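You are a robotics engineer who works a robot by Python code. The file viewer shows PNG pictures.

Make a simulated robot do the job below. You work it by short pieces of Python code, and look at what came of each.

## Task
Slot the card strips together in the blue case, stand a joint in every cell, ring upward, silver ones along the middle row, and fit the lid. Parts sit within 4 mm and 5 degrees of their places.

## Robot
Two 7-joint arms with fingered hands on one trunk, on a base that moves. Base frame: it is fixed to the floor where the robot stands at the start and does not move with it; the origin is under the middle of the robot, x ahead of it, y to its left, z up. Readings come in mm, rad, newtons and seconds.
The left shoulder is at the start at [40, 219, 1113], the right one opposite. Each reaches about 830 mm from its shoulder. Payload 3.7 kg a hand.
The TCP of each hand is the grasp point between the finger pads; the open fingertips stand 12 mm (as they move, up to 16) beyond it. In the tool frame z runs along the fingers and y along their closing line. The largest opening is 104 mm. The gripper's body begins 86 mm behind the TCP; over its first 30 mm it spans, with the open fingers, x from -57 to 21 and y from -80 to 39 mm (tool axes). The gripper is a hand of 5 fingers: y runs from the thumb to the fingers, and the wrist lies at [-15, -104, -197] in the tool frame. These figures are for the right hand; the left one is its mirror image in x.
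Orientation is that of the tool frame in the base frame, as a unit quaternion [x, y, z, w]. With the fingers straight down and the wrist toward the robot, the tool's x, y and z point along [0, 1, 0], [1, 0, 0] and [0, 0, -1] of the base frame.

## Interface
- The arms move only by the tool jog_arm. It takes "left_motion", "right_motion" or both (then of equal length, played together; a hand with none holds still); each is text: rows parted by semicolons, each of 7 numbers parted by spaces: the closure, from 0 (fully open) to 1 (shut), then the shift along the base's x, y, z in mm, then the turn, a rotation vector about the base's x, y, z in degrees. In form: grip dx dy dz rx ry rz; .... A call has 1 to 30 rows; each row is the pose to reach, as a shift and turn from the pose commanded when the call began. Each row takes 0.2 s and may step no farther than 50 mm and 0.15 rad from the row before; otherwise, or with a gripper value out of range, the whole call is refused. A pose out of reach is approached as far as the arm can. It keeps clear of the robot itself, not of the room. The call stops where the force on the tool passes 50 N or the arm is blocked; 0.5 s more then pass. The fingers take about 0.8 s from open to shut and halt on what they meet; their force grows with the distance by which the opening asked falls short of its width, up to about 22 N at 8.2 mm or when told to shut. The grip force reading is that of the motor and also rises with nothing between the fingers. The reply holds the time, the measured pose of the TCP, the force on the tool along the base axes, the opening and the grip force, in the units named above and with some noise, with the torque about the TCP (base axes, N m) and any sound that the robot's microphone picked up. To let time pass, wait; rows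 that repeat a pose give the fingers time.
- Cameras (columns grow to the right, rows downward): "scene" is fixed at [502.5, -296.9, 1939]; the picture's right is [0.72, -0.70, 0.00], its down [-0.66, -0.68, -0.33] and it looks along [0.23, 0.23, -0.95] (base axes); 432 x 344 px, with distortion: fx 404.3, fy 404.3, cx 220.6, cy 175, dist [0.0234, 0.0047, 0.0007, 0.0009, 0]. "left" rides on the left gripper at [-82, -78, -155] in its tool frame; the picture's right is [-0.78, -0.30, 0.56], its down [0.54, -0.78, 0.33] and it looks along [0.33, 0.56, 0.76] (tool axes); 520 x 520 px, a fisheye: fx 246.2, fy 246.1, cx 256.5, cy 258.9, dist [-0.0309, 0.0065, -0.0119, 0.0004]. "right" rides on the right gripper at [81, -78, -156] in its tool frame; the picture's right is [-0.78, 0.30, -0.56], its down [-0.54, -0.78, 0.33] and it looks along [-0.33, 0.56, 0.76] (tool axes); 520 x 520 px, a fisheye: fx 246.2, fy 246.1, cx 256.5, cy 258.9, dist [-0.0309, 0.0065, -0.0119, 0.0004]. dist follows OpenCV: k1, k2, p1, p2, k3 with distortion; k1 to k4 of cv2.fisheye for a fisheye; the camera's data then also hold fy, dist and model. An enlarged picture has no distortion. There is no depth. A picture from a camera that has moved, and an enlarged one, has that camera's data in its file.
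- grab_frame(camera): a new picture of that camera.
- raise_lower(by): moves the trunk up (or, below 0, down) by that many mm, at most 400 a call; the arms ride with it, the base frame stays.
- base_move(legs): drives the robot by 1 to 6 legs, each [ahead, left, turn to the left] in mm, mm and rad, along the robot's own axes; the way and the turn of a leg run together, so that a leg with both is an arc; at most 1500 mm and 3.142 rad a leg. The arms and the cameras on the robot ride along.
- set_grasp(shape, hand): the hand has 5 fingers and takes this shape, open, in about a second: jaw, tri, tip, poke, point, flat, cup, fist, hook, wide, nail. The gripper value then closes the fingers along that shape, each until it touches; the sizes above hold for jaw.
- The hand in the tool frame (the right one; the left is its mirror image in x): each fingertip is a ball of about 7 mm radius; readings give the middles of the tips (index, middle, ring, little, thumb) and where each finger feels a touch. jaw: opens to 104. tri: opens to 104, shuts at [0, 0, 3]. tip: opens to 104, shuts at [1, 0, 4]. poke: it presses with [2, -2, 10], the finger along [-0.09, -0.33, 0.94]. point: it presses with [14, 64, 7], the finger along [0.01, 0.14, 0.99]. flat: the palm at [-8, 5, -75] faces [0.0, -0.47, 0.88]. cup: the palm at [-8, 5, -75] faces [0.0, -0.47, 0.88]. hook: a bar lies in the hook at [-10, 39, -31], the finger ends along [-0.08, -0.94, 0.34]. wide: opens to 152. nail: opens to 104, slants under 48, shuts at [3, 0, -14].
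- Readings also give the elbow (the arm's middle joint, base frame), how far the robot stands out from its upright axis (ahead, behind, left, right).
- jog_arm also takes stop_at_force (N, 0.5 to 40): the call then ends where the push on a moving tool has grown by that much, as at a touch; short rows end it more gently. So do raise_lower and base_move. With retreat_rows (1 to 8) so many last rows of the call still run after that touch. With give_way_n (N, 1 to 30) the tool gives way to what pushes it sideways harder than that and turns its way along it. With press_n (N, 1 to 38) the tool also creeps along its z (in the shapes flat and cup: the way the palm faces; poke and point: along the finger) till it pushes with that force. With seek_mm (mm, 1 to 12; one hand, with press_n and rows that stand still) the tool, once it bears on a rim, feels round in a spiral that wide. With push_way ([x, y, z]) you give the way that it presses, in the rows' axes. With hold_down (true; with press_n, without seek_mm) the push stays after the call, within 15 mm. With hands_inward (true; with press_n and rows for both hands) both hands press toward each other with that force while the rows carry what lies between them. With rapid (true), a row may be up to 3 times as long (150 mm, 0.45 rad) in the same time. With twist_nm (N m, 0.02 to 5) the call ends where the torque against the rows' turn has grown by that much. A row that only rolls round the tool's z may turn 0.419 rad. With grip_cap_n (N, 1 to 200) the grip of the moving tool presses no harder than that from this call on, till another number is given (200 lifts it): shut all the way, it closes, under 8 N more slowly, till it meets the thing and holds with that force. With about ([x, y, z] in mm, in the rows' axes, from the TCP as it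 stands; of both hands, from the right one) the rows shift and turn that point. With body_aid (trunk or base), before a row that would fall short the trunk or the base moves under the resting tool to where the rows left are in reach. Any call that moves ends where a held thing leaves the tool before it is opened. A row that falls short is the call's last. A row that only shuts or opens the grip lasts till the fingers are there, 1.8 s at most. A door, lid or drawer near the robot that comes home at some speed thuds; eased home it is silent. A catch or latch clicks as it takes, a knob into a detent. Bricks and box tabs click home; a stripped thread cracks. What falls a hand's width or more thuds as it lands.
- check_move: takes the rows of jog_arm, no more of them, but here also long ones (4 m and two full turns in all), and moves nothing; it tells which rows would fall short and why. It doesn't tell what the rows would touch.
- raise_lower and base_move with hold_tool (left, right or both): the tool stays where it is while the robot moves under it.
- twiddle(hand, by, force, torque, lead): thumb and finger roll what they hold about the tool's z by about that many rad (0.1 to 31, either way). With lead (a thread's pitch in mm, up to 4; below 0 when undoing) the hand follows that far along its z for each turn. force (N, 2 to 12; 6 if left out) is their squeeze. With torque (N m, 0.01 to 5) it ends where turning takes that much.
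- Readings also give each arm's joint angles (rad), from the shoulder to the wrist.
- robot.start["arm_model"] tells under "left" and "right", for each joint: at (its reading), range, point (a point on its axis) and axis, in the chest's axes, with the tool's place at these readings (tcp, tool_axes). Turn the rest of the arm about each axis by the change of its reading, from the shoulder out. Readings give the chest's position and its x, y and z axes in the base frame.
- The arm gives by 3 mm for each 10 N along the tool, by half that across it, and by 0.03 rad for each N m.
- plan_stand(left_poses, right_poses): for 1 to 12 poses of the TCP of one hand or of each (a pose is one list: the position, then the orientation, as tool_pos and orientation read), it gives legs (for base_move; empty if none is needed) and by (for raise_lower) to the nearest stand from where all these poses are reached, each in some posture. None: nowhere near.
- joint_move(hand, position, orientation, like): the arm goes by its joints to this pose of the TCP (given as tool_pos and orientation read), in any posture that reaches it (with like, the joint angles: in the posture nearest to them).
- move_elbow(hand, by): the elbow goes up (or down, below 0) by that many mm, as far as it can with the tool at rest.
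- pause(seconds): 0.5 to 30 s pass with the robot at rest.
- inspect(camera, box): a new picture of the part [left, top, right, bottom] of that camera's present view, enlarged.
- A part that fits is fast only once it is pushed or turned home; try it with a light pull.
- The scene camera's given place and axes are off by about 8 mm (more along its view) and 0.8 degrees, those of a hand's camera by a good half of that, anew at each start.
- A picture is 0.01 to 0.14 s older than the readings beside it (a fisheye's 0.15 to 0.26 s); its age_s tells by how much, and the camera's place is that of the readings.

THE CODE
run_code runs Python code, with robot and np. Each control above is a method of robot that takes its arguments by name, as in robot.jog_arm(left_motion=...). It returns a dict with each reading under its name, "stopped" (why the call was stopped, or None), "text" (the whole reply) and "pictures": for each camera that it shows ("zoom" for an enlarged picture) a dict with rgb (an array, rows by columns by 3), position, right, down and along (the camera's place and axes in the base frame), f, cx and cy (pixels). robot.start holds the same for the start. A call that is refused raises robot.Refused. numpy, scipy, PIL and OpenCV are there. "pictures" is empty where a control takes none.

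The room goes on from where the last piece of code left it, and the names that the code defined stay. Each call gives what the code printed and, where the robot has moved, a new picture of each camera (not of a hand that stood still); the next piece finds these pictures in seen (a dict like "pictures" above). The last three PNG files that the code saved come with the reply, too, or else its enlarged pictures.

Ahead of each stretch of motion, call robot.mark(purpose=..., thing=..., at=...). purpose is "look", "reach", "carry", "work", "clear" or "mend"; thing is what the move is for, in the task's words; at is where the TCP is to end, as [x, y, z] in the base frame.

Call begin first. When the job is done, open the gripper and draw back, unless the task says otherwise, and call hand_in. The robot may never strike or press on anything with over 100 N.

Request:
begin()

```text
The code runs in /workdir/runs/start0.
time: 0.0
left_tool_pos: [585.6, 63.2, 1082.1]
left_orientation: [0.706, 0.708, 0.0, -0.001]
left_wrist_force: [-0.4, 0.9, 0.0]
left_moment: [-0.01, 0.01, 0.0]
left_opening: 103.4
left_grasp_force: 0.0
left_shape: jaw
left_fingertips: [[-5.8, 58.0, 2.9], [11.3, 59.4, 3.8], [28.0, 59.7, -0.3], [43.1, 57.1, -18.7], [0.6, -58.4, 2.3]]
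left_joint angles: [1.623, 0.307, -1.079, 1.407, 0.962, -1.723, 0.909]
left_elbow: [348.7, 295.5, 1141.8]
right_tool_pos: [500.8, -344.0, 1099.8]
right_orientation: [0.708, 0.707, 0.0, -0.002]
right_wrist_force: [-0.3, 0.6, -0.3]
right_moment: [-0.01, -0.02, 0.01]
right_opening: 103.8
right_grasp_force: 0.1
right_shape: jaw
right_fingertips: [[6.5, 58.0, 3.8], [-11.5, 59.1, 3.4], [-27.8, 58.7, 0.5], [-42.3, 56.9, -18.9], [0.8, -59.0, 1.4]]
right_joint angles: [-0.291, 2.276, 0.41, 1.74, -1.203, 0.906, -2.634]
right_elbow: [120.1, -453.6, 1310.0]
trunk travel left (down, up): [-350.0, 121.0]
robot x, y, heading: [1.2, -3.1, -0.006]
stands out: [663.0, 373.0, 374.0, 534.0]
chest position: [1.7, -2.5, 1112.2]
chest axes: [[1.0, 0.0, -0.0021], [0.0, 1.0, 0.0012], [0.0021, -0.0012, 1.0]]
at 0 s; pictures: scene, right, left
```

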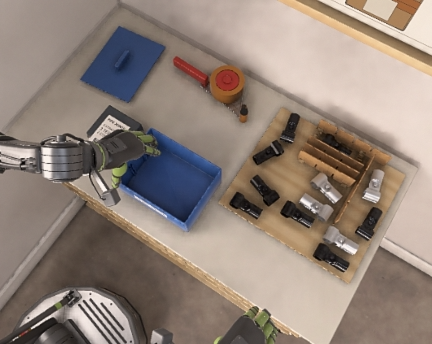

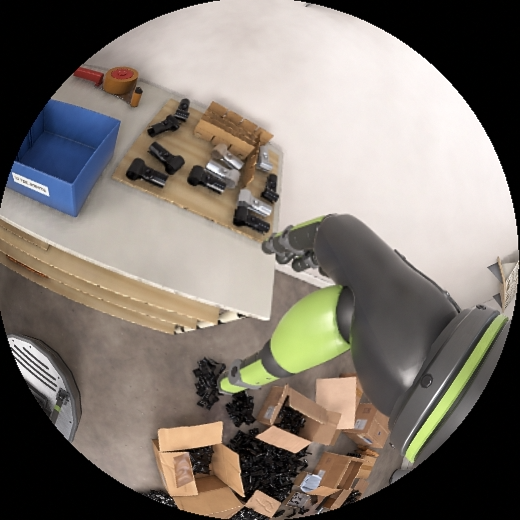

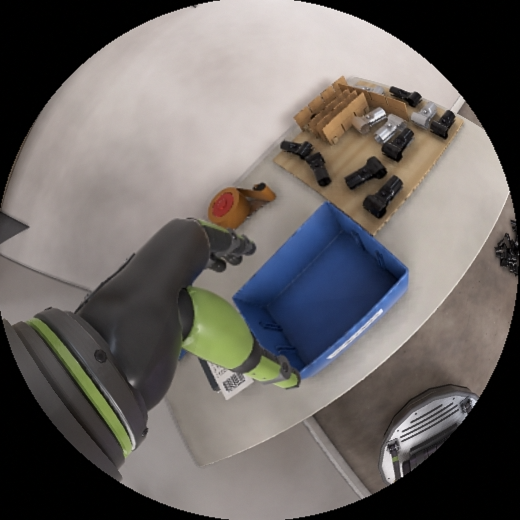

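```python
print(robot.start.keys())
for k,v in robot.start['pictures'].items():
    print(k,{a:b for a,b in v.items() if a!='rgb'})
print(robot.start['arm_model'])
from PIL import Image
def sv(p,name):
    Image.fromarray(p['rgb'].astype(np.uint8)).save(name)
z1=robot.inspect(camera='scene',box=[270,100,410,240])
print({a:b for a,b in z1['pictures']['zoom'].items() if a!='rgb'}, z1['pictures']['zoom']['rgb'].shape)
z2=robot.inspect(camera='scene',box=[100,110,240,250])
z3=robot.inspect(camera='scene',box=[215,150,395,300])
```

```text
dict_keys(['stopped', 'text', 'time', 'left_tool_pos', 'left_orientation', 'left_wrist_force', 'left_moment', 'left_opening', 'left_grasp_force', 'left_shape', 'left_fingertips', 'left_joint angles', 'left_elbow', 'right_tool_pos', 'right_orientation', 'right_wrist_force', 'right_moment', 'right_opening', 'right_grasp_force', 'right_shape', 'right_fingertips', 'right_joint angles', 'right_elbow', 'trunk travel left (down, up)', 'robot x, y, heading', 'stands out', 'chest position', 'chest axes', 'pictures', 'arm_model'])
scene {'position': array([ 502.5, -296.9, 1939. ]), 'right': array([ 0.7157, -0.6984,  0.    ]), 'down': array([-0.66  , -0.6764, -0.3268]), 'along': array([ 0.2282,  0.2339, -0.9451]), 'f': 404.3, 'cx': 220.6, 'cy': 175.0, 'fy': 404.3, 'dist': array([0.0234, 0.0047, 0.0007, 0.0009, 0.    ]), 'model': 'radial', 'age_s': 0.021}
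right {'position': array([ 423.6, -262.9, 1257.2]), 'right': array([ 0.2969, -0.7769,  0.5552]), 'down': array([-0.7773, -0.5343, -0.332 ]), 'along': array([ 0.5546, -0.333 , -0.7626]), 'f': 246.2, 'cx': 256.5, 'cy': 258.9, 'fy': 246.1, 'dist': array([-0.0309,  0.0065, -0.0119,  0.0004]), 'model': 'fisheye', 'age_s': 0.179}
left {'position': array([ 510.2,  -19.6, 1237.8]), 'right': array([-0.2973, -0.7763, -0.5558]), 'down': array([-0.778 ,  0.5346, -0.3303]), 'along': array([ 0.5535,  0.3341, -0.7629]), 'f': 246.2, 'cx': 256.5, 'cy': 258.9, 'fy': 246.1, 'dist': array([-0.0309,  0.0065, -0.0119,  0.0004]), 'model': 'fisheye', 'age_s': 0.225}
{'left': {'at': [1.62333, 0.30753, -1.07931, 1.40708, 0.96185, -1.72334, 0.91019], 'range': [[-1.15192, 2.96706], [-0.40143, 2.56563], [-2.56563, 2.56563], [0.03491, 2.51327], [-2.86234, 2.86234], [-2.00713, 2.00713], [-3.00197, 3.00197]], 'point': [[37.7, 152.0, 0.5], [37.7, 220.5, 0.4], [128.2, 249.3, 5.3], [344.4, 299.8, 26.5], [399.1, 235.5, 71.8], [477.3, 80.4, 169.1], [510.5, 80.3, 125.2]], 'axis': [[0.0, -1.0, 0.0012], [-0.0546, 0.0012, 0.9985], [-0.9516, -0.3028, -0.0517], [0.1908, -0.4509, -0.872], [-0.3926, 0.7791, -0.4888], [-0.6288, -0.6152, -0.4756], [-0.6038, 0.0009, 0.7971]], 'slides': [False, False, False, False, False, False, False], 'tcp': [582.3, 65.1, -27.9], 'tool_axes': [[-0.0011, 1.0, -0.0019], [1.0, 0.0011, 0.0025], [0.0025, -0.0019, -1.0]]}, 'right': {'at': [-0.29234, 2.27661, 0.41103, 1.74009, -1.20201, 0.906, -2.63318], 'range': [[-1.15192, 2.96706], [-0.40143, 2.56563], [-2.56563, 2.56563], [0.03491, 2.51327], [-2.86234, 2.86234], [-2.00713, 2.00713], [-3.00197, 3.00197]], 'point': [[37.7, -149.2, 0.9], [37.7, -217.8, 0.9], [55.4, -290.1, 60.2], [115.9, -453.8, 198.9], [209.0, -431.9, 204.1], [392.3, -355.6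, 188.9], [425.5, -355.6, 145.1]], 'axis': [[0.0, -1.0, 0.0012], [-0.9582, 0.0004, 0.2862], [0.1856, -0.7603, 0.6224], [-0.1831, 0.5956, 0.7821], [0.9203, 0.3835, -0.0766], [-0.3884, 0.8731, -0.2948], [0.6041, -0.0004, -0.7969]], 'slides': [False, False, False, False, False, False, False], 'tcp': [497.3, -340.7, -8.1], 'tool_axes': [[-0.0005, 1.0, -0.0008], [1.0, 0.0005, 0.0028], [0.0028, -0.0008, -1.0]]}}
{'position': array([ 502.5, -296.9, 1939. ]), 'right': array([ 0.7157, -0.6984,  0.    ]), 'down': array([-0.66  , -0.6764, -0.3268]), 'along': array([ 0.2282,  0.2339, -0.9451]), 'f': 991.6, 'cx': -75.3, 'cy': 183.7, 'age_s': 0.021} (343, 432, 3)
at 0 s; pictures: 002_zoom.png, 003_zoom.png, 004_zoom.png
```

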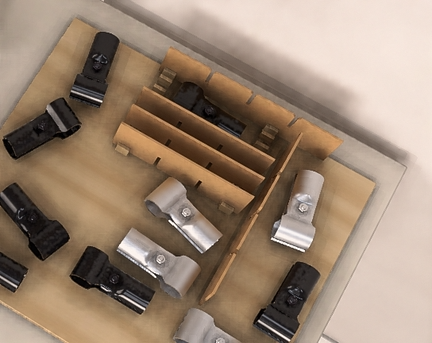

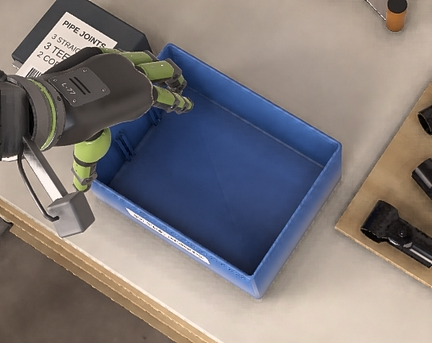

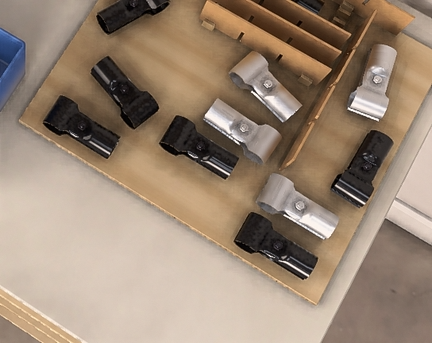

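```python
import cv2, os
def zoom(cam,box,name=None,scale=2):
    r=robot.inspect(camera=cam,box=box)
    p=r['pictures']['zoom']
    if name:
        im=Image.fromarray(p['rgb'].astype(np.uint8))
        im=im.resize((im.width*scale,im.height*scale),Image.LANCZOS)
        im.save(name)
    return p
a=zoom('scene',[290,115,392,200],'a.png')
b=zoom('right',[185,90,290,195],'b.png')
c=zoom('left',[285,65,420,160],'c.png')
for p in (a,b,c): print({k:v for k,v in p.items() if k!='rgb'},p['rgb'].shape)
```

```text
{'position': array([ 502.5, -296.9, 1939. ]), 'right': array([ 0.7157, -0.6984,  0.    ]), 'down': array([-0.66  , -0.6764, -0.3268]), 'along': array([ 0.2282,  0.2339, -0.9451]), 'f': 1632.8, 'cx': -268.2, 'cy': 242.0, 'age_s': 0.021} (343, 432, 3)
{'position': array([ 423.6, -262.9, 1257.2]), 'right': array([ 0.2969, -0.7769,  0.5552]), 'down': array([-0.7773, -0.5343, -0.332 ]), 'along': array([ 0.5546, -0.333 , -0.7626]), 'f': 857.4, 'cx': 346.5, 'cy': 748.7, 'age_s': 0.179} (520, 520, 3)
{'position': array([ 510.2,  -19.6, 1237.8]), 'right': array([-0.2973, -0.7763, -0.5558]), 'down': array([-0.778 ,  0.5346, -0.3303]), 'along': array([ 0.5535,  0.3341, -0.7629]), 'f': 481.5, 'cx': -59.9, 'cy': 707.1, 'age_s': 0.225} (520, 520, 3)
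at 0 s; pictures: a.png, b.png, c.png
```

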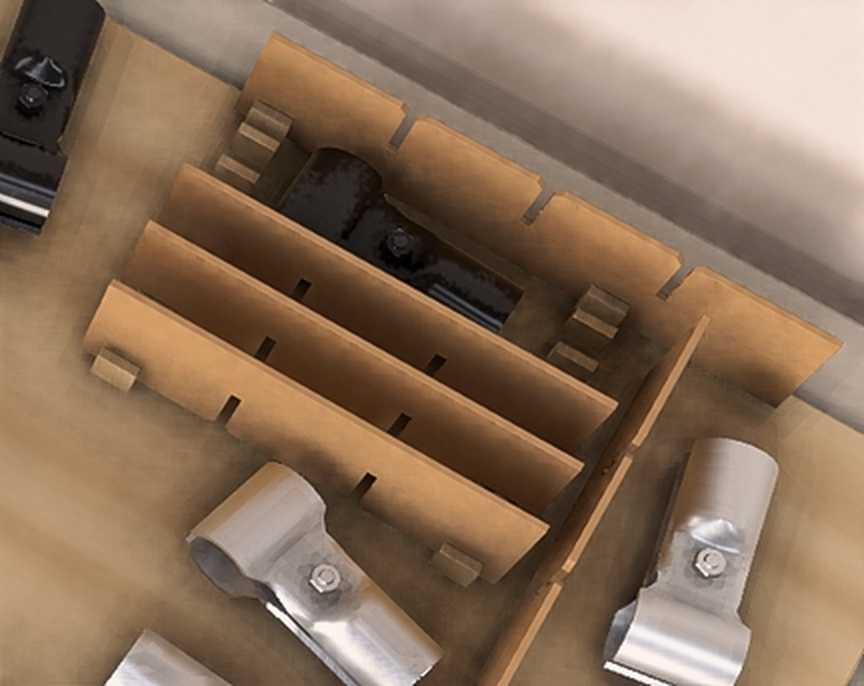

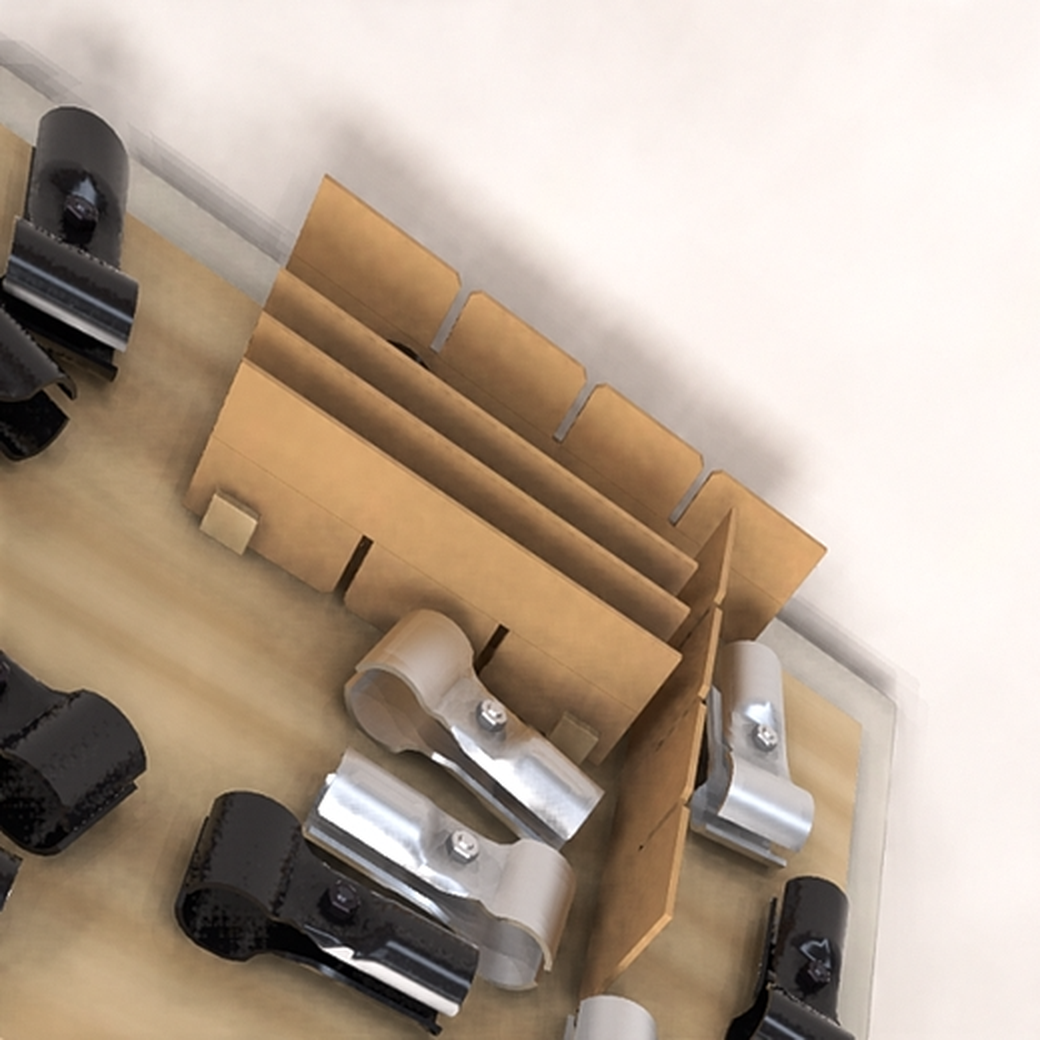

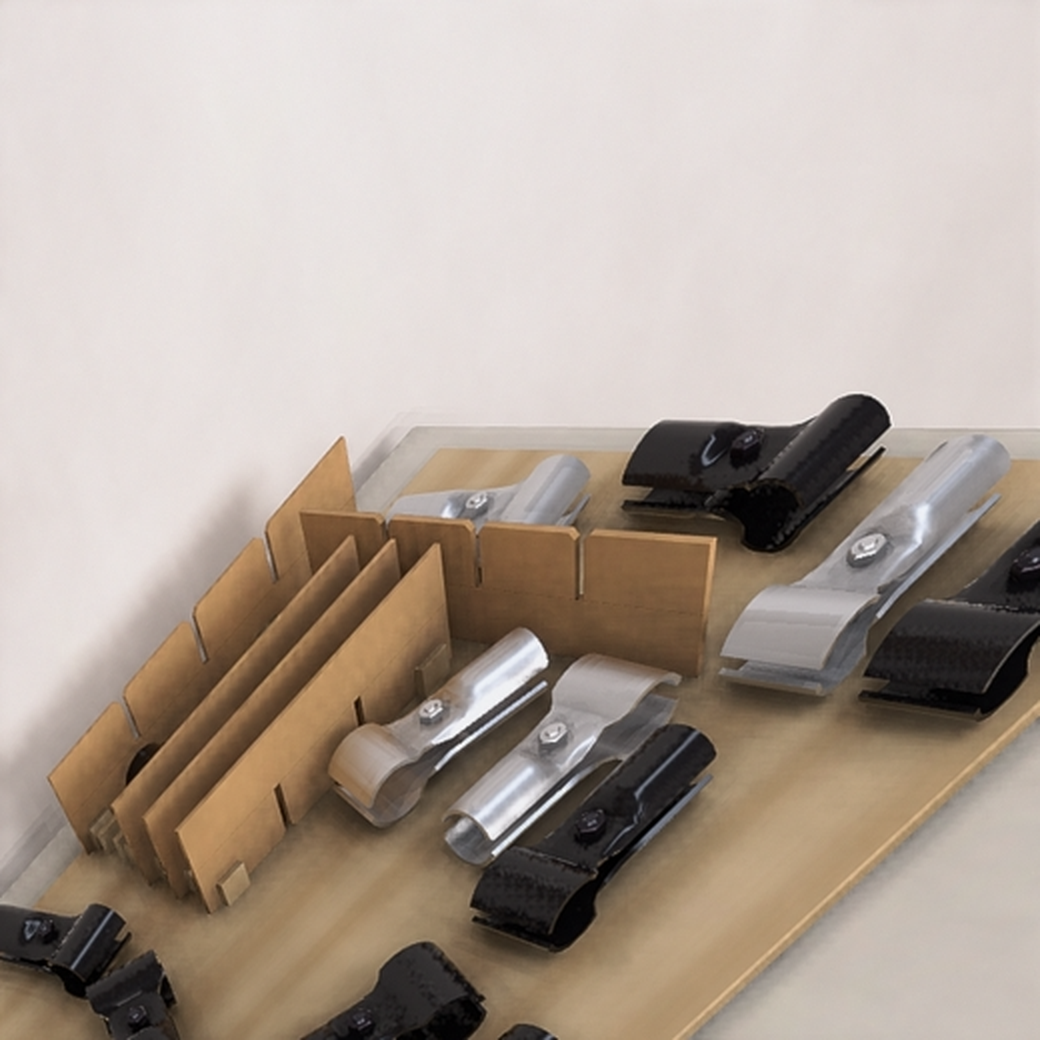

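```python
a=zoom('scene',[110,120,230,235],'a.png')
b=zoom('right',[0,85,135,220],'b.png')
c=zoom('left',[225,190,420,385],'c.png')
```

```text
at 0 s; pictures: a.png, b.png, c.png
```

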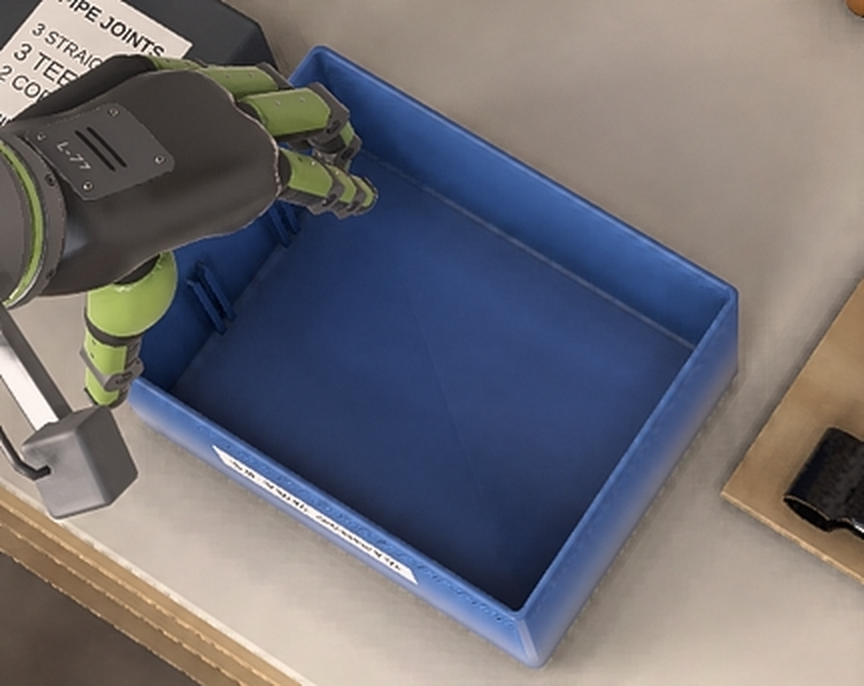

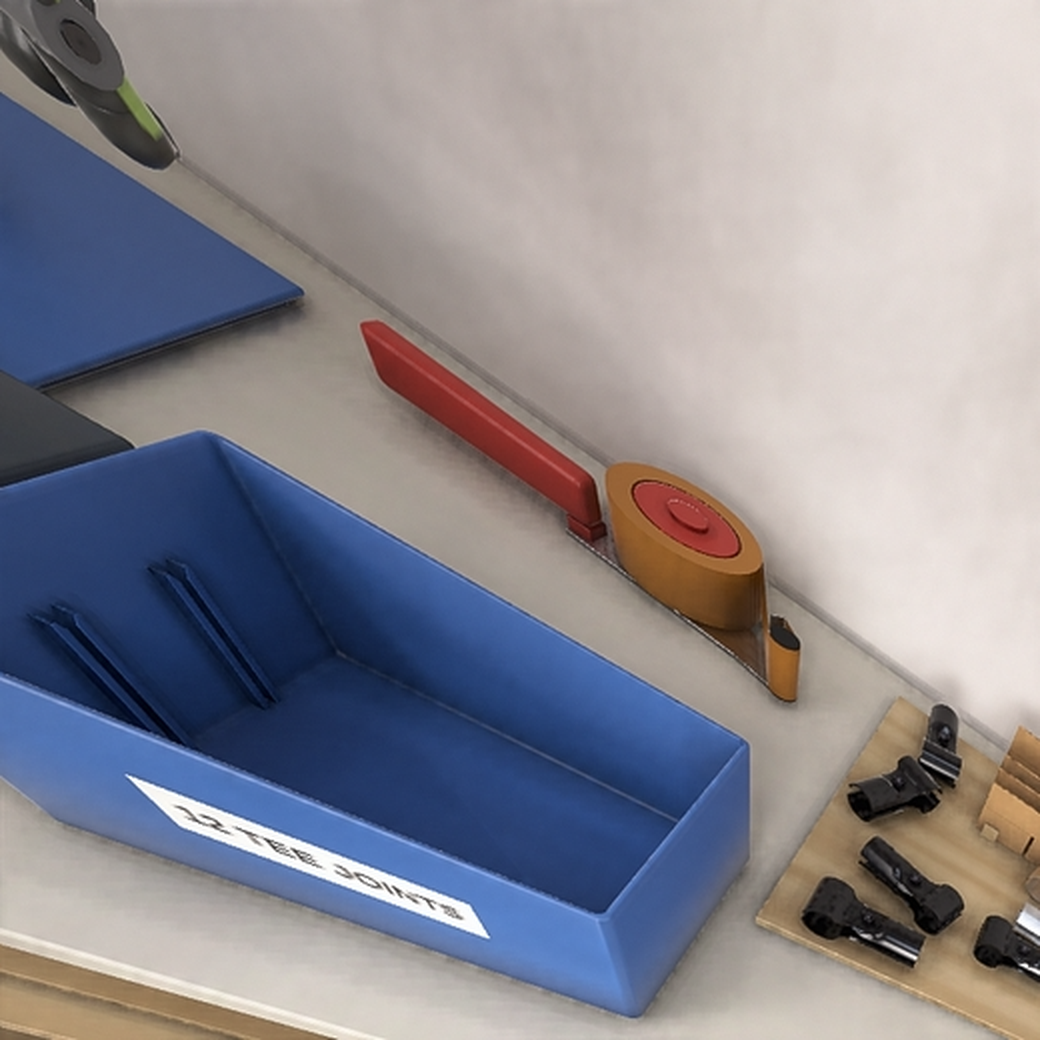

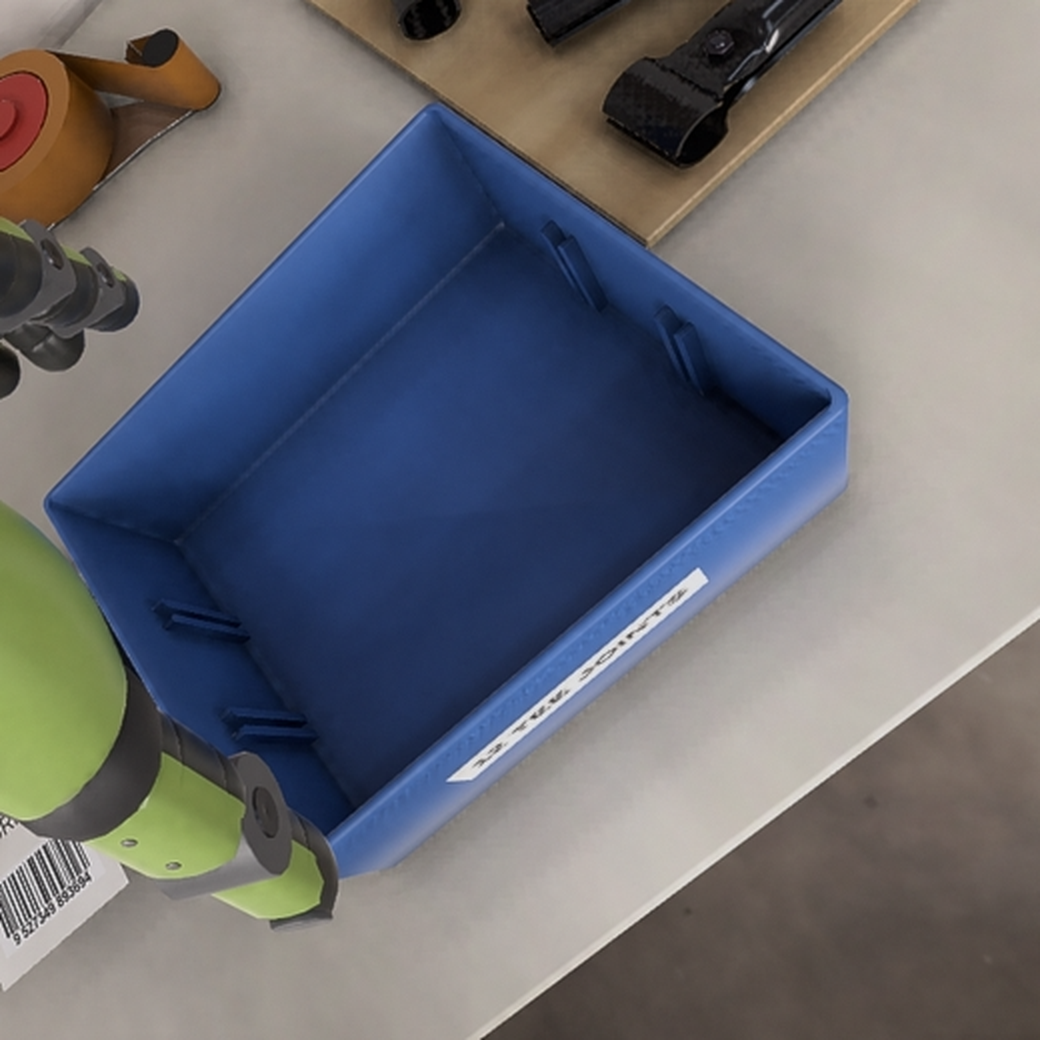

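```python
a=zoom('scene',[70,15,180,110],'a.png')
b=zoom('scene',[160,45,270,135],'b.png')
c=zoom('scene',[320,135,400,235],'c.png')
```

```text
at 0 s; pictures: a.png, b.png, c.png
```

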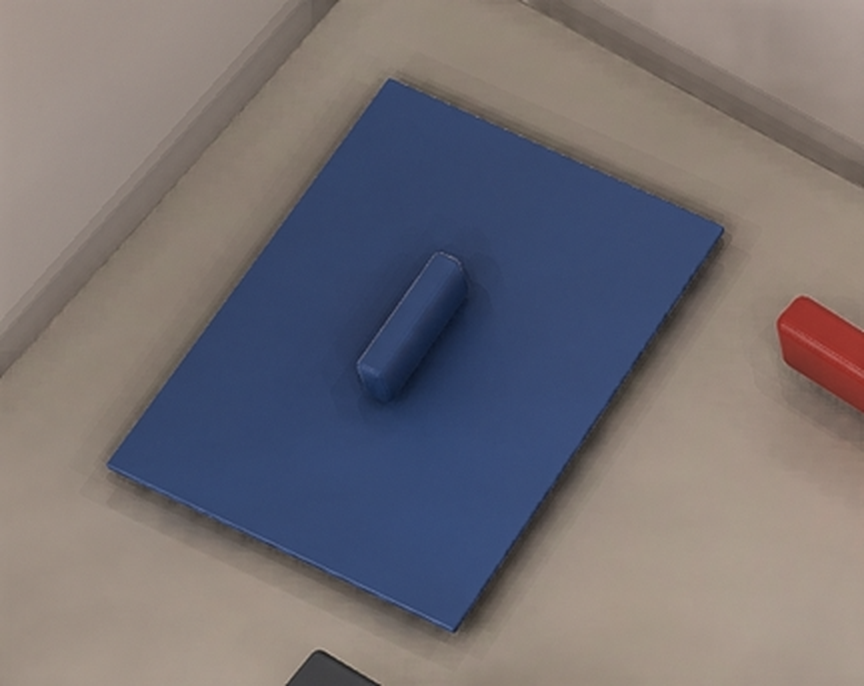

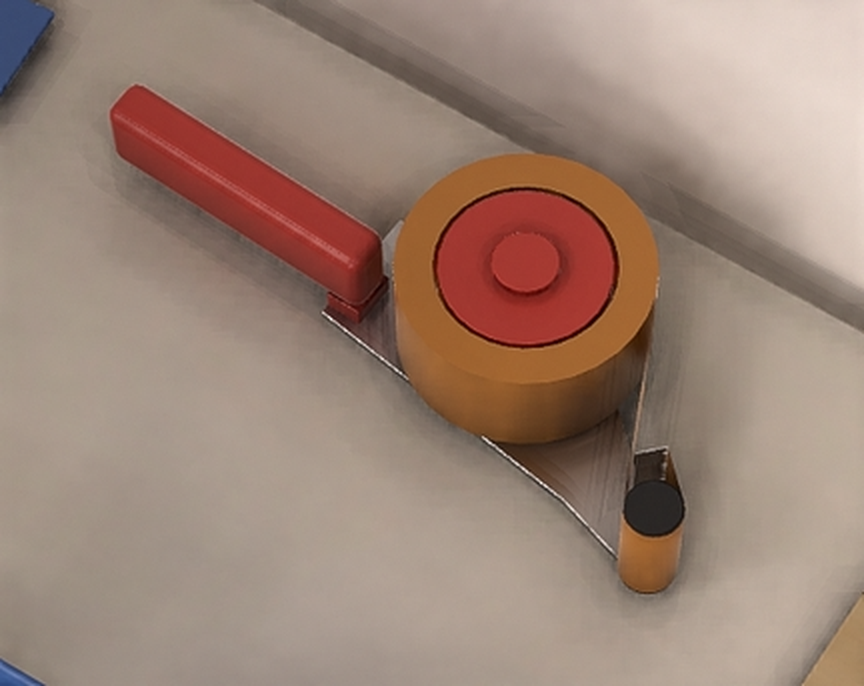

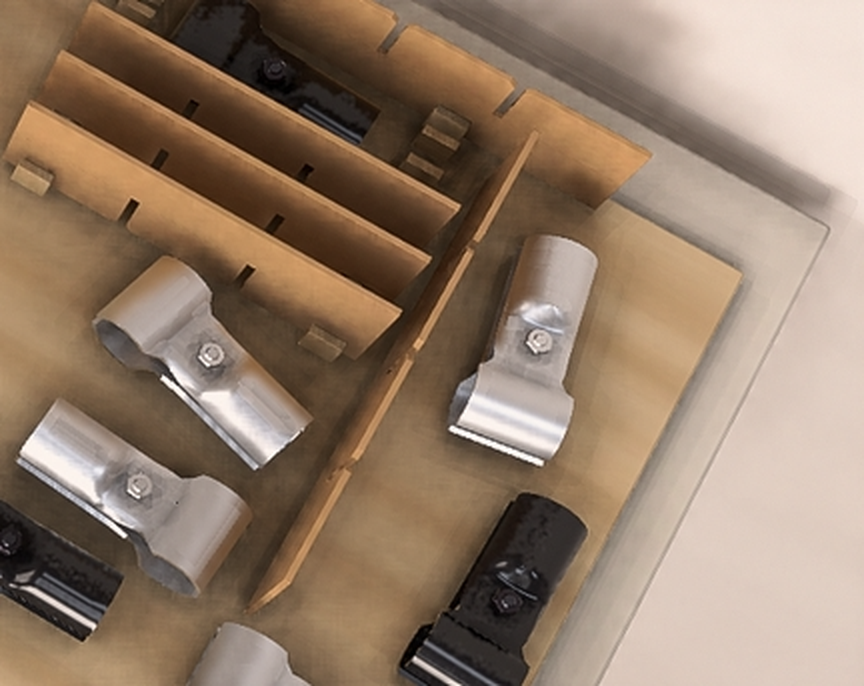

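```python
lib = r'''
import numpy as np, cv2, pickle
from PIL import Image, ImageDraw
from scipy.spatial.transform import Rotation as Rot
from scipy.optimize import least_squares
PICS={}
# camera corrections: [dx,dy,dz (camera axes, mm), rx,ry,rz (camera axes, rad)]
CORR={'scene':np.zeros(6),'left':np.zeros(6),'right':np.zeros(6)}
def campose(p,corr=None):
    c=(CORR if corr is None else corr)[p['cam']]
    R=np.stack([p['right'],p['down'],p['along']],1)
    u,s,vt=np.linalg.svd(R); R=u@vt
    t=np.array(p['position'],float)+R@c[:3]
    R=R@Rot.from_rotvec(c[3:]).as_matrix()
    if 'dpose' in p:
        t=t+p['dpose'][:3]; R=Rot.from_rotvec(p['dpose'][3:]).as_matrix()@R
    return R,t
def proj(p,X,corr=None):
    if isinstance(p,str): p=PICS[p]
    R,t=campose(p,corr)
    X=np.atleast_2d(np.array(X,float)); Y=(X-t)@R
    m=p.get('model')
    if m=='fisheye':
        r=np.hypot(Y[:,0],Y[:,1]); th=np.arctan2(r,Y[:,2]); k=p['dist']
        td=th*(1+k[0]*th**2+k[1]*th**4+k[2]*th**6+k[3]*th**8)
        x=Y[:,0]/r*td; y=Y[:,1]/r*td
    else:
        x=Y[:,0]/Y[:,2]; y=Y[:,1]/Y[:,2]
        if m=='radial':
            k1,k2,p1,p2,k3=p['dist']; r2=x*x+y*y; g=1+k1*r2+k2*r2**2+k3*r2**3
            x,y=x*g+2*p1*x*y+p2*(r2+2*x*x), y*g+p1*(r2+2*y*y)+2*p2*x*y
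    return np.stack([p['f']*x+p['cx'],p.get('fy',p['f'])*y+p['cy']],1)
def ray(p,uv,corr=None):
    if isinstance(p,str): p=PICS[p]
    R,t=campose(p,corr)
    x=(uv[0]-p['cx'])/p['f']; y=(uv[1]-p['cy'])/p.get('fy',p['f'])
    m=p.get('model')
    if m=='fisheye':
        td=np.hypot(x,y); th=td; k=p['dist']
        for _ in range(30): th=td/(1+k[0]*th**2+k[1]*th**4+k[2]*th**6+k[3]*th**8)
        d=np.array([x/td*np.sin(th),y/td*np.sin(th),np.cos(th)])
    else:
        if m=='radial':
            k1,k2,p1,p2,k3=p['dist']; x0,y0=x,y
            for _ in range(20):
                r2=x*x+y*y; g=1+k1*r2+k2*r2**2+k3*r2**3
                x,y=(x0-2*p1*x*y-p2*(r2+2*x*x))/g,(y0-p1*(r2+2*y*y)-2*p2*x*y)/g
        d=np.array([x,y,1.]); d/=np.linalg.norm(d)
    return t,R@d
def onz(p,uv,z):
    t,d=ray(p,uv); return t+d*(z-t[2])/d[2]
def onplane(p,uv,P0,n):
    t,d=ray(p,uv); return t+d*((np.array(P0)-t)@n)/(d@n)
def tri(obs,corr=None):
    A=np.zeros((3,3)); b=np.zeros(3); rs=[]
    for p,uv in obs:
        t,d=ray(p,uv,corr); M=np.eye(3)-np.outer(d,d); A+=M; b+=M@t; rs.append((t,M))
    X=np.linalg.solve(A,b)
    return X,[round(float(np.linalg.norm(M@(X-t))),1) for t,M in rs]
def two(uv,s=2): return ((uv[0]+0.5)/s-0.5,(uv[1]+0.5)/s-0.5)
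def show(p,name,scale=2,pts=None,lines=None,crop=None,gamma=None):
    if isinstance(p,str): p=PICS[p]
    a=p['rgb'].astype(np.uint8)
    if gamma: a=(255*(a/255.)**gamma).astype(np.uint8)
    im=Image.fromarray(a); im=im.resize((im.width*scale,im.height*scale),Image.LANCZOS)
    d=ImageDraw.Draw(im)
    if lines is not None:
        for L in lines:
            L=np.array(L,float)
            Q=np.concatenate([np.linspace(L[i],L[i+1],8) for i in range(len(L)-1)])
            q=(proj(p,Q)+0.5)*scale-0.5
            d.line([tuple(x) for x in q],fill=(0,255,0),width=1)
    if pts is not None:
        for q in (proj(p,pts)+0.5)*scale-0.5:
            d.line([(q[0]-5,q[1]),(q[0]+5,q[1])],fill=(255,0,0)); d.line([(q[0],q[1]-5),(q[0],q[1]+5)],fill=(255,0,0))
    if crop: im=im.crop(crop)
    im.save(name)
'''
open('lib.py','w').write(lib); exec(lib)
np.set_printoptions(precision=1,suppress=True,linewidth=160)
def Z(key,cam,box,name=None,scale=2,**kw):
    r=robot.inspect(camera=cam,box=[int(round(x)) for x in box])
    p=dict(r['pictures']['zoom']); p['cam']=cam; PICS[key]=p
    if name: show(p,name,scale,**kw)
    return p
def G(key,cam):
    r=robot.grab_frame(camera=cam); p=dict(r['pictures'][cam]); p['cam']=cam; PICS[key]=p; return p
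for k,v in robot.start['pictures'].items():
    p=dict(v); p['cam']=k; PICS[k+'0']=p
Z('A1','scene',[290,115,392,200]);Z('B1','right',[185,90,290,195]);Z('C1','left',[285,65,420,160])
Z('A2','scene',[110,120,230,235]);Z('B2','right',[0,85,135,220]);Z('C2','left',[225,190,420,385])
Z('A3','scene',[70,15,180,110]);Z('A4','scene',[160,45,270,135]);Z('A5','scene',[320,135,400,235])
OBS={
'Lb_l':[('A1',(277,33)),('B1',(327,175)),('C1',(48,778))],
'Lb_r':[('A1',(843,343)),('B1',(827,549)),('C1',(344,436))],
'S1_l':[('A1',(112,281)),('B1',(245,359)),('C1',(176,829))],
'S1_r':[('A1',(549,526)),('B1',(682,657)),('C1',(438,543))],
'S2_l':[('A1',(150,221)),('B1',(265,312)),('C1',(143,817))],
'S2_r':[('A1',(584,465)),('B1',(691,609)),('C1',(394,539))],
'S3_l':[('A1',(187,164)),('B1',(284,269)),('C1',(111,803))],
'S3_r':[('A1',(617,404)),('B1',(698,565)),('C1',(353,536))],
'Lc_f':[('A1',(707,317)),('B1',(733,509)),('C1',(302,512))],
'Lc_n':[('A5',(289,583)),('B1',(669,918)),('C1',(716,538))],
'case_fl':[('A2',(316,46)),('B2',(205,431)),('C2',(45,503))],
'case_fr':[('A2',(738,290)),('B2',(749,742)),('C2',(433,103))],
'case_nr':[('A2',(524,618)),('B2',(605,921)),('C2',(848,398))],
'lab_tl':[('A2',(213,445)),('B2',(126,775)),('C2',(447,780))],
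'lab_tr':[('A2',(411,570)),('B2',(473,906)),('C2',(701,568))],
'lab_br':[('A2',(417,584)),('B2',(489,938)),('C2',(708,581))],
'board_nl':[('A2',(722,494)),('B2',(757,918)),('C2',(648,243))],
'board_fr':[('A5',(742,272)),('B1',(861,722)),('C1',(437,449))],
'tab_fr':[('A5',(829,227)),('B1',(896,702)),('C1',(413,427))],
'nut1':[('A1',(324,577)),('B1',(491,713)),('C1',(431,709))],
'nut2':[('A1',(710,563)),('B1',(766,736)),('C1',(476,502))],
'nut3':[('A5',(139,487)),('B1',(463,845)),('C1',(553,735))],
'lid_c':[('A3',(723,230)),('B2',(303,291))],
}
for k,o in OBS.items():
    X,e=tri([(p,two(uv)) for p,uv in o]); print(k,X,e)
```

```text
Lb_l [1095.6 -111.4  869.5] [3.2, 2.3, 3.1]
Lb_r [1146.7 -331.7  870.3] [2.6, 2.7, 3.3]
S1_l [ 978.9 -136.4  871.2] [2.1, 1.5, 2.1]
S1_r [1020.1 -303.6  869.3] [2.0, 2.4, 2.6]
S2_l [1006.  -130.2  870.7] [2.1, 2.0, 2.3]
S2_r [1046.  -297.4  869.9] [2.3, 2.7, 2.9]
S3_l [1032.2 -124.4  871.2] [2.5, 1.6, 2.7]
S3_r [1071.9 -291.   869.7] [2.3, 2.7, 2.9]
Lc_f [1121.  -291.5  869.1] [3.1, 2.4, 3.3]
Lc_n [ 901.6 -344.8  868.7] [2.3, 1.7, 2.5]
case_fl [705.  192.9 915.4] [2.3, 2.6, 2.5]
case_fr [763.  -30.7 914.1] [1.3, 1.5, 1.8]
case_nr [591.2 -73.3 913.2] [2.1, 2.6, 0.6]
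lab_tl [546.7  89.1 884.1] [1.8, 2.8, 1.7]
lab_tr [573.2 -15.6 881.5] [1.2, 1.7, 0.5]
lab_br [572.9 -14.7 853. ] [1.1, 2.3, 1.2]
board_nl [712.1 -72.4 809.7] [1.6, 1.0, 0.7]
board_fr [1168.5 -393.8  810.3] [4.0, 3.2, 5.0]
tab_fr [1217.5 -408.4  801.2] [3.9, 3.2, 4.9]
nut1 [ 963.1 -260.1  839. ] [2.1, 1.4, 2.2]
nut2 [1066.2 -351.7  838.5] [3.2, 2.5, 3.8]
nut3 [ 899.8 -277.   837.7] [2.4, 1.6, 2.3]
lid_c [953.3 428.6 816.8] [1.8, 1.8]
at 0 s; pictures: 020_zoom.png, 021_zoom.png, 022_zoom.png
```

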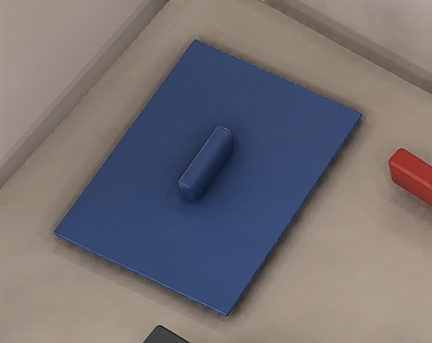

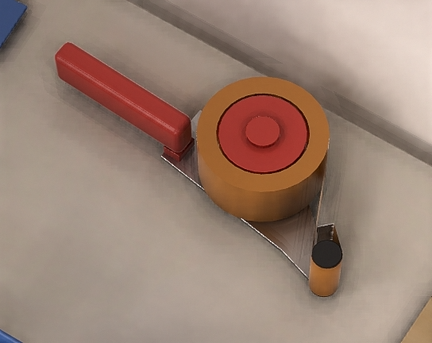

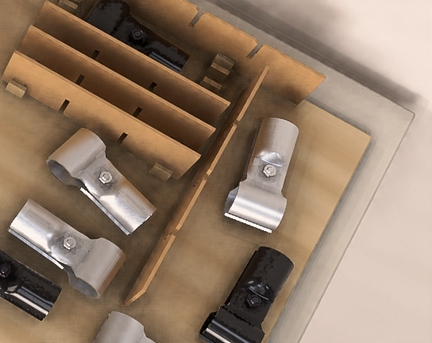

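```python
Z('t1','right',[0,190,300,440],'a.png');Z('t2','scene',[0,150,300,344],'b.png');Z('t3','left',[180,250,520,520],'c.png')
for uv in [(70,183),(200,270),(320,344),(418,170),(400,205),(330,343)]:
    print(uv,onz('scene0',uv,801))
for uv in [(271,318),(100,270),(1,220)]:
    print(uv,onz('right0',uv,801))
for uv in [(200,465),(400,355),(500,230)]:
    print(uv,onz('left0',uv,801))
```

```text
(70, 183) [441.8 277.4 801. ]
(200, 270) [ 543.7 -173.5  801. ]
(320, 344) [ 638.2 -525.7  801. ]
(418, 170) [1208.1 -413.3  801. ]
(400, 205) [1084.  -442.4  801. ]
(330, 343) [ 658.6 -542.   801. ]
(271, 318) [ 638.3 -550.5  801. ]
(100, 270) [ 534.2 -178.3  801. ]
(1, 220) [477.   88.3 801. ]
(200, 465) [385.4 529.8 801. ]
(400, 355) [498.9  -8.4 801. ]
(500, 230) [ 566.  -308.3  801. ]
at 0 s; pictures: a.png, b.png, c.png
```

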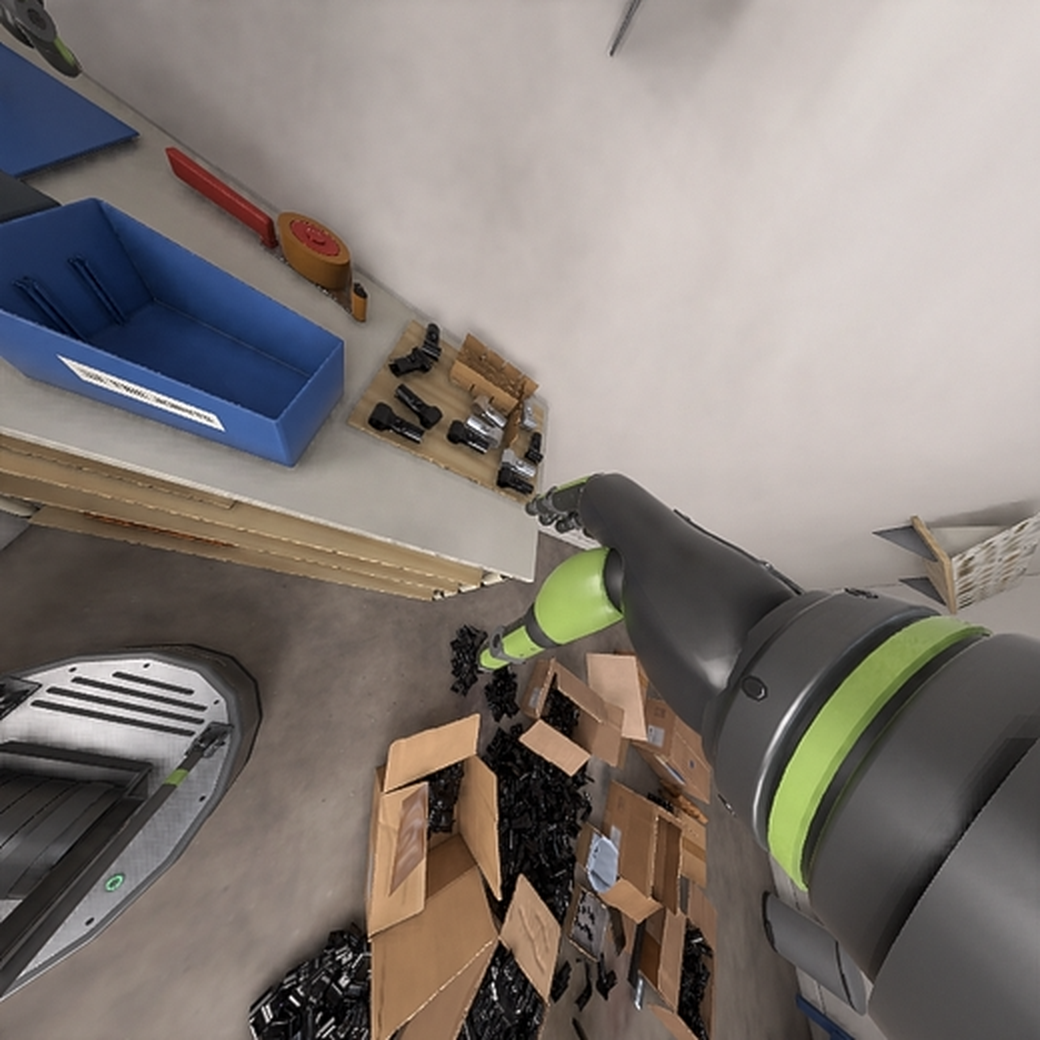

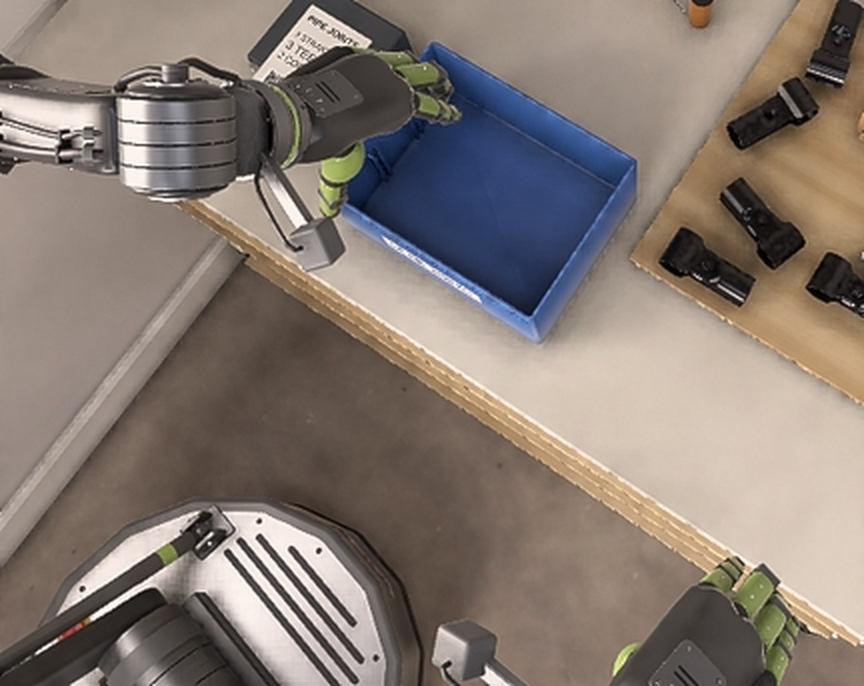

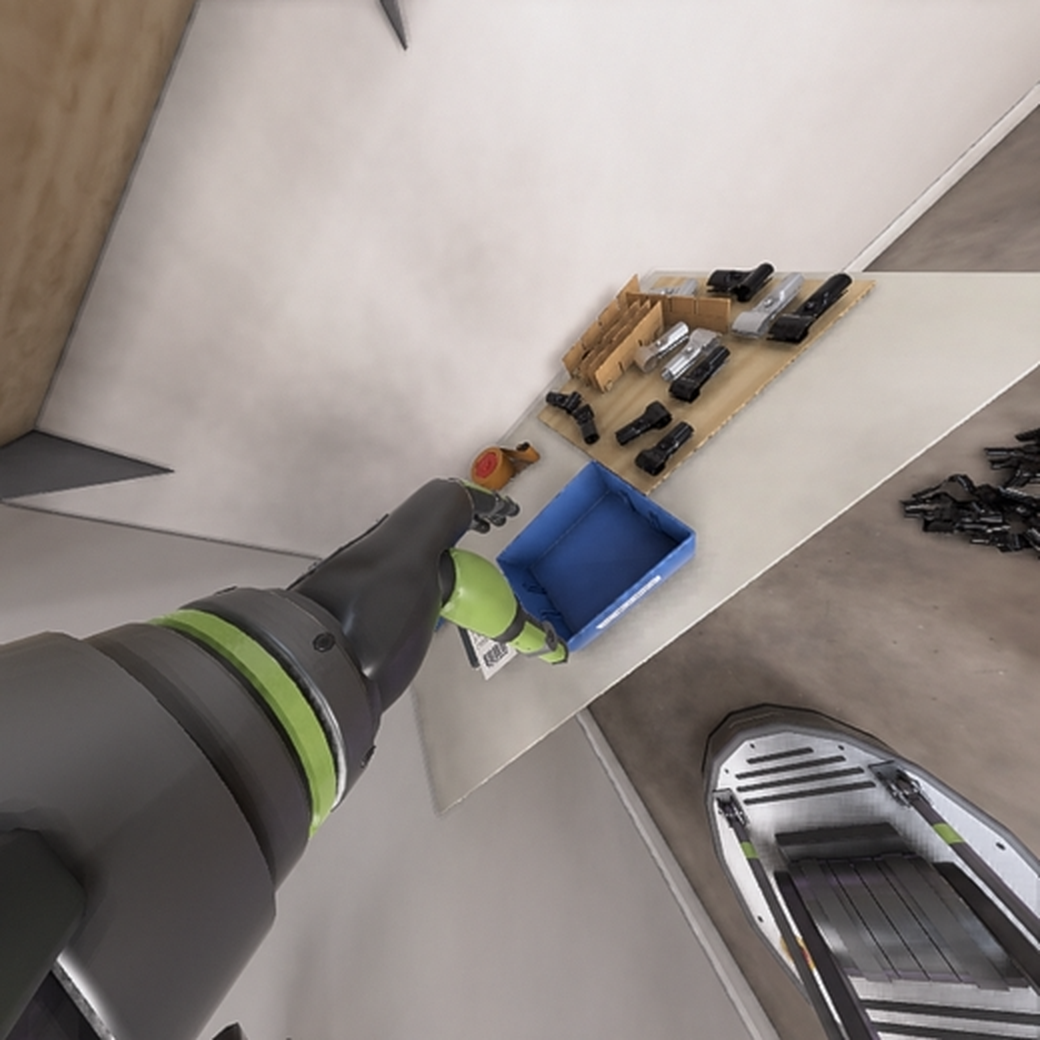

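```python
lib2=r'''
def bundle(OBS,known=None,sig_px=0.5,verbose=True,extra=None):
    global CORR
    names=list(OBS); cams=['scene','left','right']
    X0=np.array([tri([(p,uv) for p,uv in OBS[n]])[0] for n in names])
    x0=np.concatenate([np.concatenate([CORR[c] for c in cams]),X0.ravel()])
    sg={'scene':np.r_[5,5,9,[0.009]*3],'left':np.r_[3,3,5,[0.005]*3],'right':np.r_[3,3,5,[0.005]*3]}
    def res(x):
        corr={c:x[6*i:6*i+6] for i,c in enumerate(cams)}; X=x[18:].reshape(-1,3); r=[]
        for c in cams: r+=list(corr[c]/sg[c])
        for n,P in zip(names,X):
            for p,uv in OBS[n]:
                t,d=ray(p,uv,corr); v=P-t; e=v-d*(v@d)
                r+=list(e/sig_px)
        if extra: r+=list(extra(dict(zip(names,X))))
        return np.array(r)
    s=least_squares(res,x0,loss='soft_l1',x_scale=np.r_[np.tile([1,1,1,.002,.002,.002],3),np.ones(X0.size)])
    for i,c in enumerate(cams): CORR[c]=s.x[6*i:6*i+6]
    out=dict(zip(names,s.x[18:].reshape(-1,3)))
    if verbose:
        for c in cams: print(c,CORR[c][:3],np.degrees(CORR[c][3:]).round(2).tolist())
        for n in names: print(n,out[n],tri(OBS[n])[1])
    return out
'''
exec(lib2)
OB={k:[(p,two(uv)) for p,uv in o] for k,o in OBS.items()}
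def extra(P):
    zs=[P[k][2] for k in P if k[:2] in('Lb','Lc','S1','S2','S3')]
    r=list((np.array(zs)-np.mean(zs))/0.5)
    zs=[P[k][2] for k in P if k[:4]=='case']; r+=list((np.array(zs)-np.mean(zs))/0.7)
    r.append((P['board_nl'][2]-P['board_fr'][2])/0.7)
    return r
P=bundle(OB,extra=extra)
for a,b in [('Lb_l','Lb_r'),('Lc_f','Lc_n'),('S1_l','S1_r'),('S2_l','S2_r'),('S3_l','S3_r'),('case_fl','case_fr'),('case_fr','case_nr')]:
    d=P[b]-P[a]; print(a,b,np.linalg.norm(d).round(1),np.degrees(np.arctan2(d[1],d[0])).round(1))
# base features
print(tri([('t2',two((318,551))),('t1',two((146,666)))]), tri([('t2',two((374,658))),('t1',two((216,703)))]),tri([('t2',two((259,521))),('t1',two((92,668)))]))
for z in (100,200,300):
    print(z,[onz('t2',two(uv),z)[:2] for uv in [(205,500),(290,503),(355,535),(405,590),(425,670),(60,590)]])
```

```text
scene [-2.6  8.3  1.7] [0.35, 0.1, -0.28]
left [-2.1 -1.1 -2.9] [-0.05, 0.32, 0.29]
right [-0.4 -0.1  6.8] [0.09, -0.13, -0.13]
Lb_l [1092.8 -112.4  869.8] [0.6, 0.3, 0.4]
Lb_r [1144.  -331.8  870.3] [0.4, 0.3, 0.7]
S1_l [ 977.3 -137.5  870.5] [0.3, 0.5, 0.5]
S1_r [1017.  -303.8  870.2] [0.6, 0.1, 0.4]
S2_l [1004.  -131.3  870.4] [0.3, 0.4, 0.1]
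S2_r [1043.2 -297.7  870.3] [0.3, 0.3, 0.6]
S3_l [1030.5 -125.4  870.4] [0.4, 0.6, 0.8]
S3_r [1069.  -291.3  870.2] [0.4, 0.3, 0.6]
Lc_f [1117.6 -291.7  869.8] [0.4, 0.5, 0.1]
Lc_n [ 898.5 -344.8  870.4] [0.2, 0.4, 0.4]
case_fl [705.4 193.  912.3] [0.3, 0.4, 0.6]
case_fr [762.6 -32.2 912.6] [0.7, 0.4, 0.8]
case_nr [590.5 -75.3 912.2] [0.9, 0.8, 0.3]
lab_tl [546.9  89.9 878.1] [0.2, 0.2, 0.1]
lab_tr [573.2 -16.7 877.9] [0.0, 0.5, 0.5]
lab_br [572.9 -15.9 849.6] [0.1, 0.1, 0.1]
board_nl [710.9 -74.2 810.1] [0.5, 0.5, 0.5]
board_fr [1166.  -393.7  810.4] [0.6, 0.2, 0.7]
tab_fr [1214.8 -408.1  801.4] [0.2, 0.1, 0.1]
nut1 [ 960.2 -260.6  840.3] [0.2, 0.5, 0.4]
nut2 [1063.1 -351.6  839.3] [0.4, 0.2, 0.5]
nut3 [ 896.8 -277.4  839.5] [0.4, 0.1, 0.2]
lid_c [954.7 432.4 810.5] [0.1, 0.1]
Lb_l Lb_r 225.3 -76.9
Lc_f Lc_n 225.5 -166.4
S1_l S1_r 171.0 -76.6
S2_l S2_r 170.9 -76.8
S3_l S3_r 170.4 -76.9
case_fl case_fr 232.3 -75.7
case_fr case_nr 177.5 -165.9
(array([222.4,  36. , 249. ]), [1.3, 1.3]) (array([ 191. , -123.7,  252.5]), [1.9, 1.9]) (array([156.6, 168.9,  70.1]), [1.0, 1.0])
100 [array([123.1, 242.8]), array([212.8, 149.9]), array([253.9,  45.6]), array([257.2, -66. ]), array([ 207.2, -169.7]), array([-108.9,  288.3])]
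200 [array([143.4, 213.2]), array([228.2, 125.4]), array([267. ,  26.8]), array([270.2, -78.8]), array([ 222.9, -176.8]), array([-75.9, 256.2])]
300 [array([163.7, 183.6]), array([243.6, 100.8]), array([280.2,   7.9]), array([283.2, -91.6]), array([ 238.6, -183.9]), array([-43. , 224.1])]
at 0 s; pictures: none, as the robot has not moved
```

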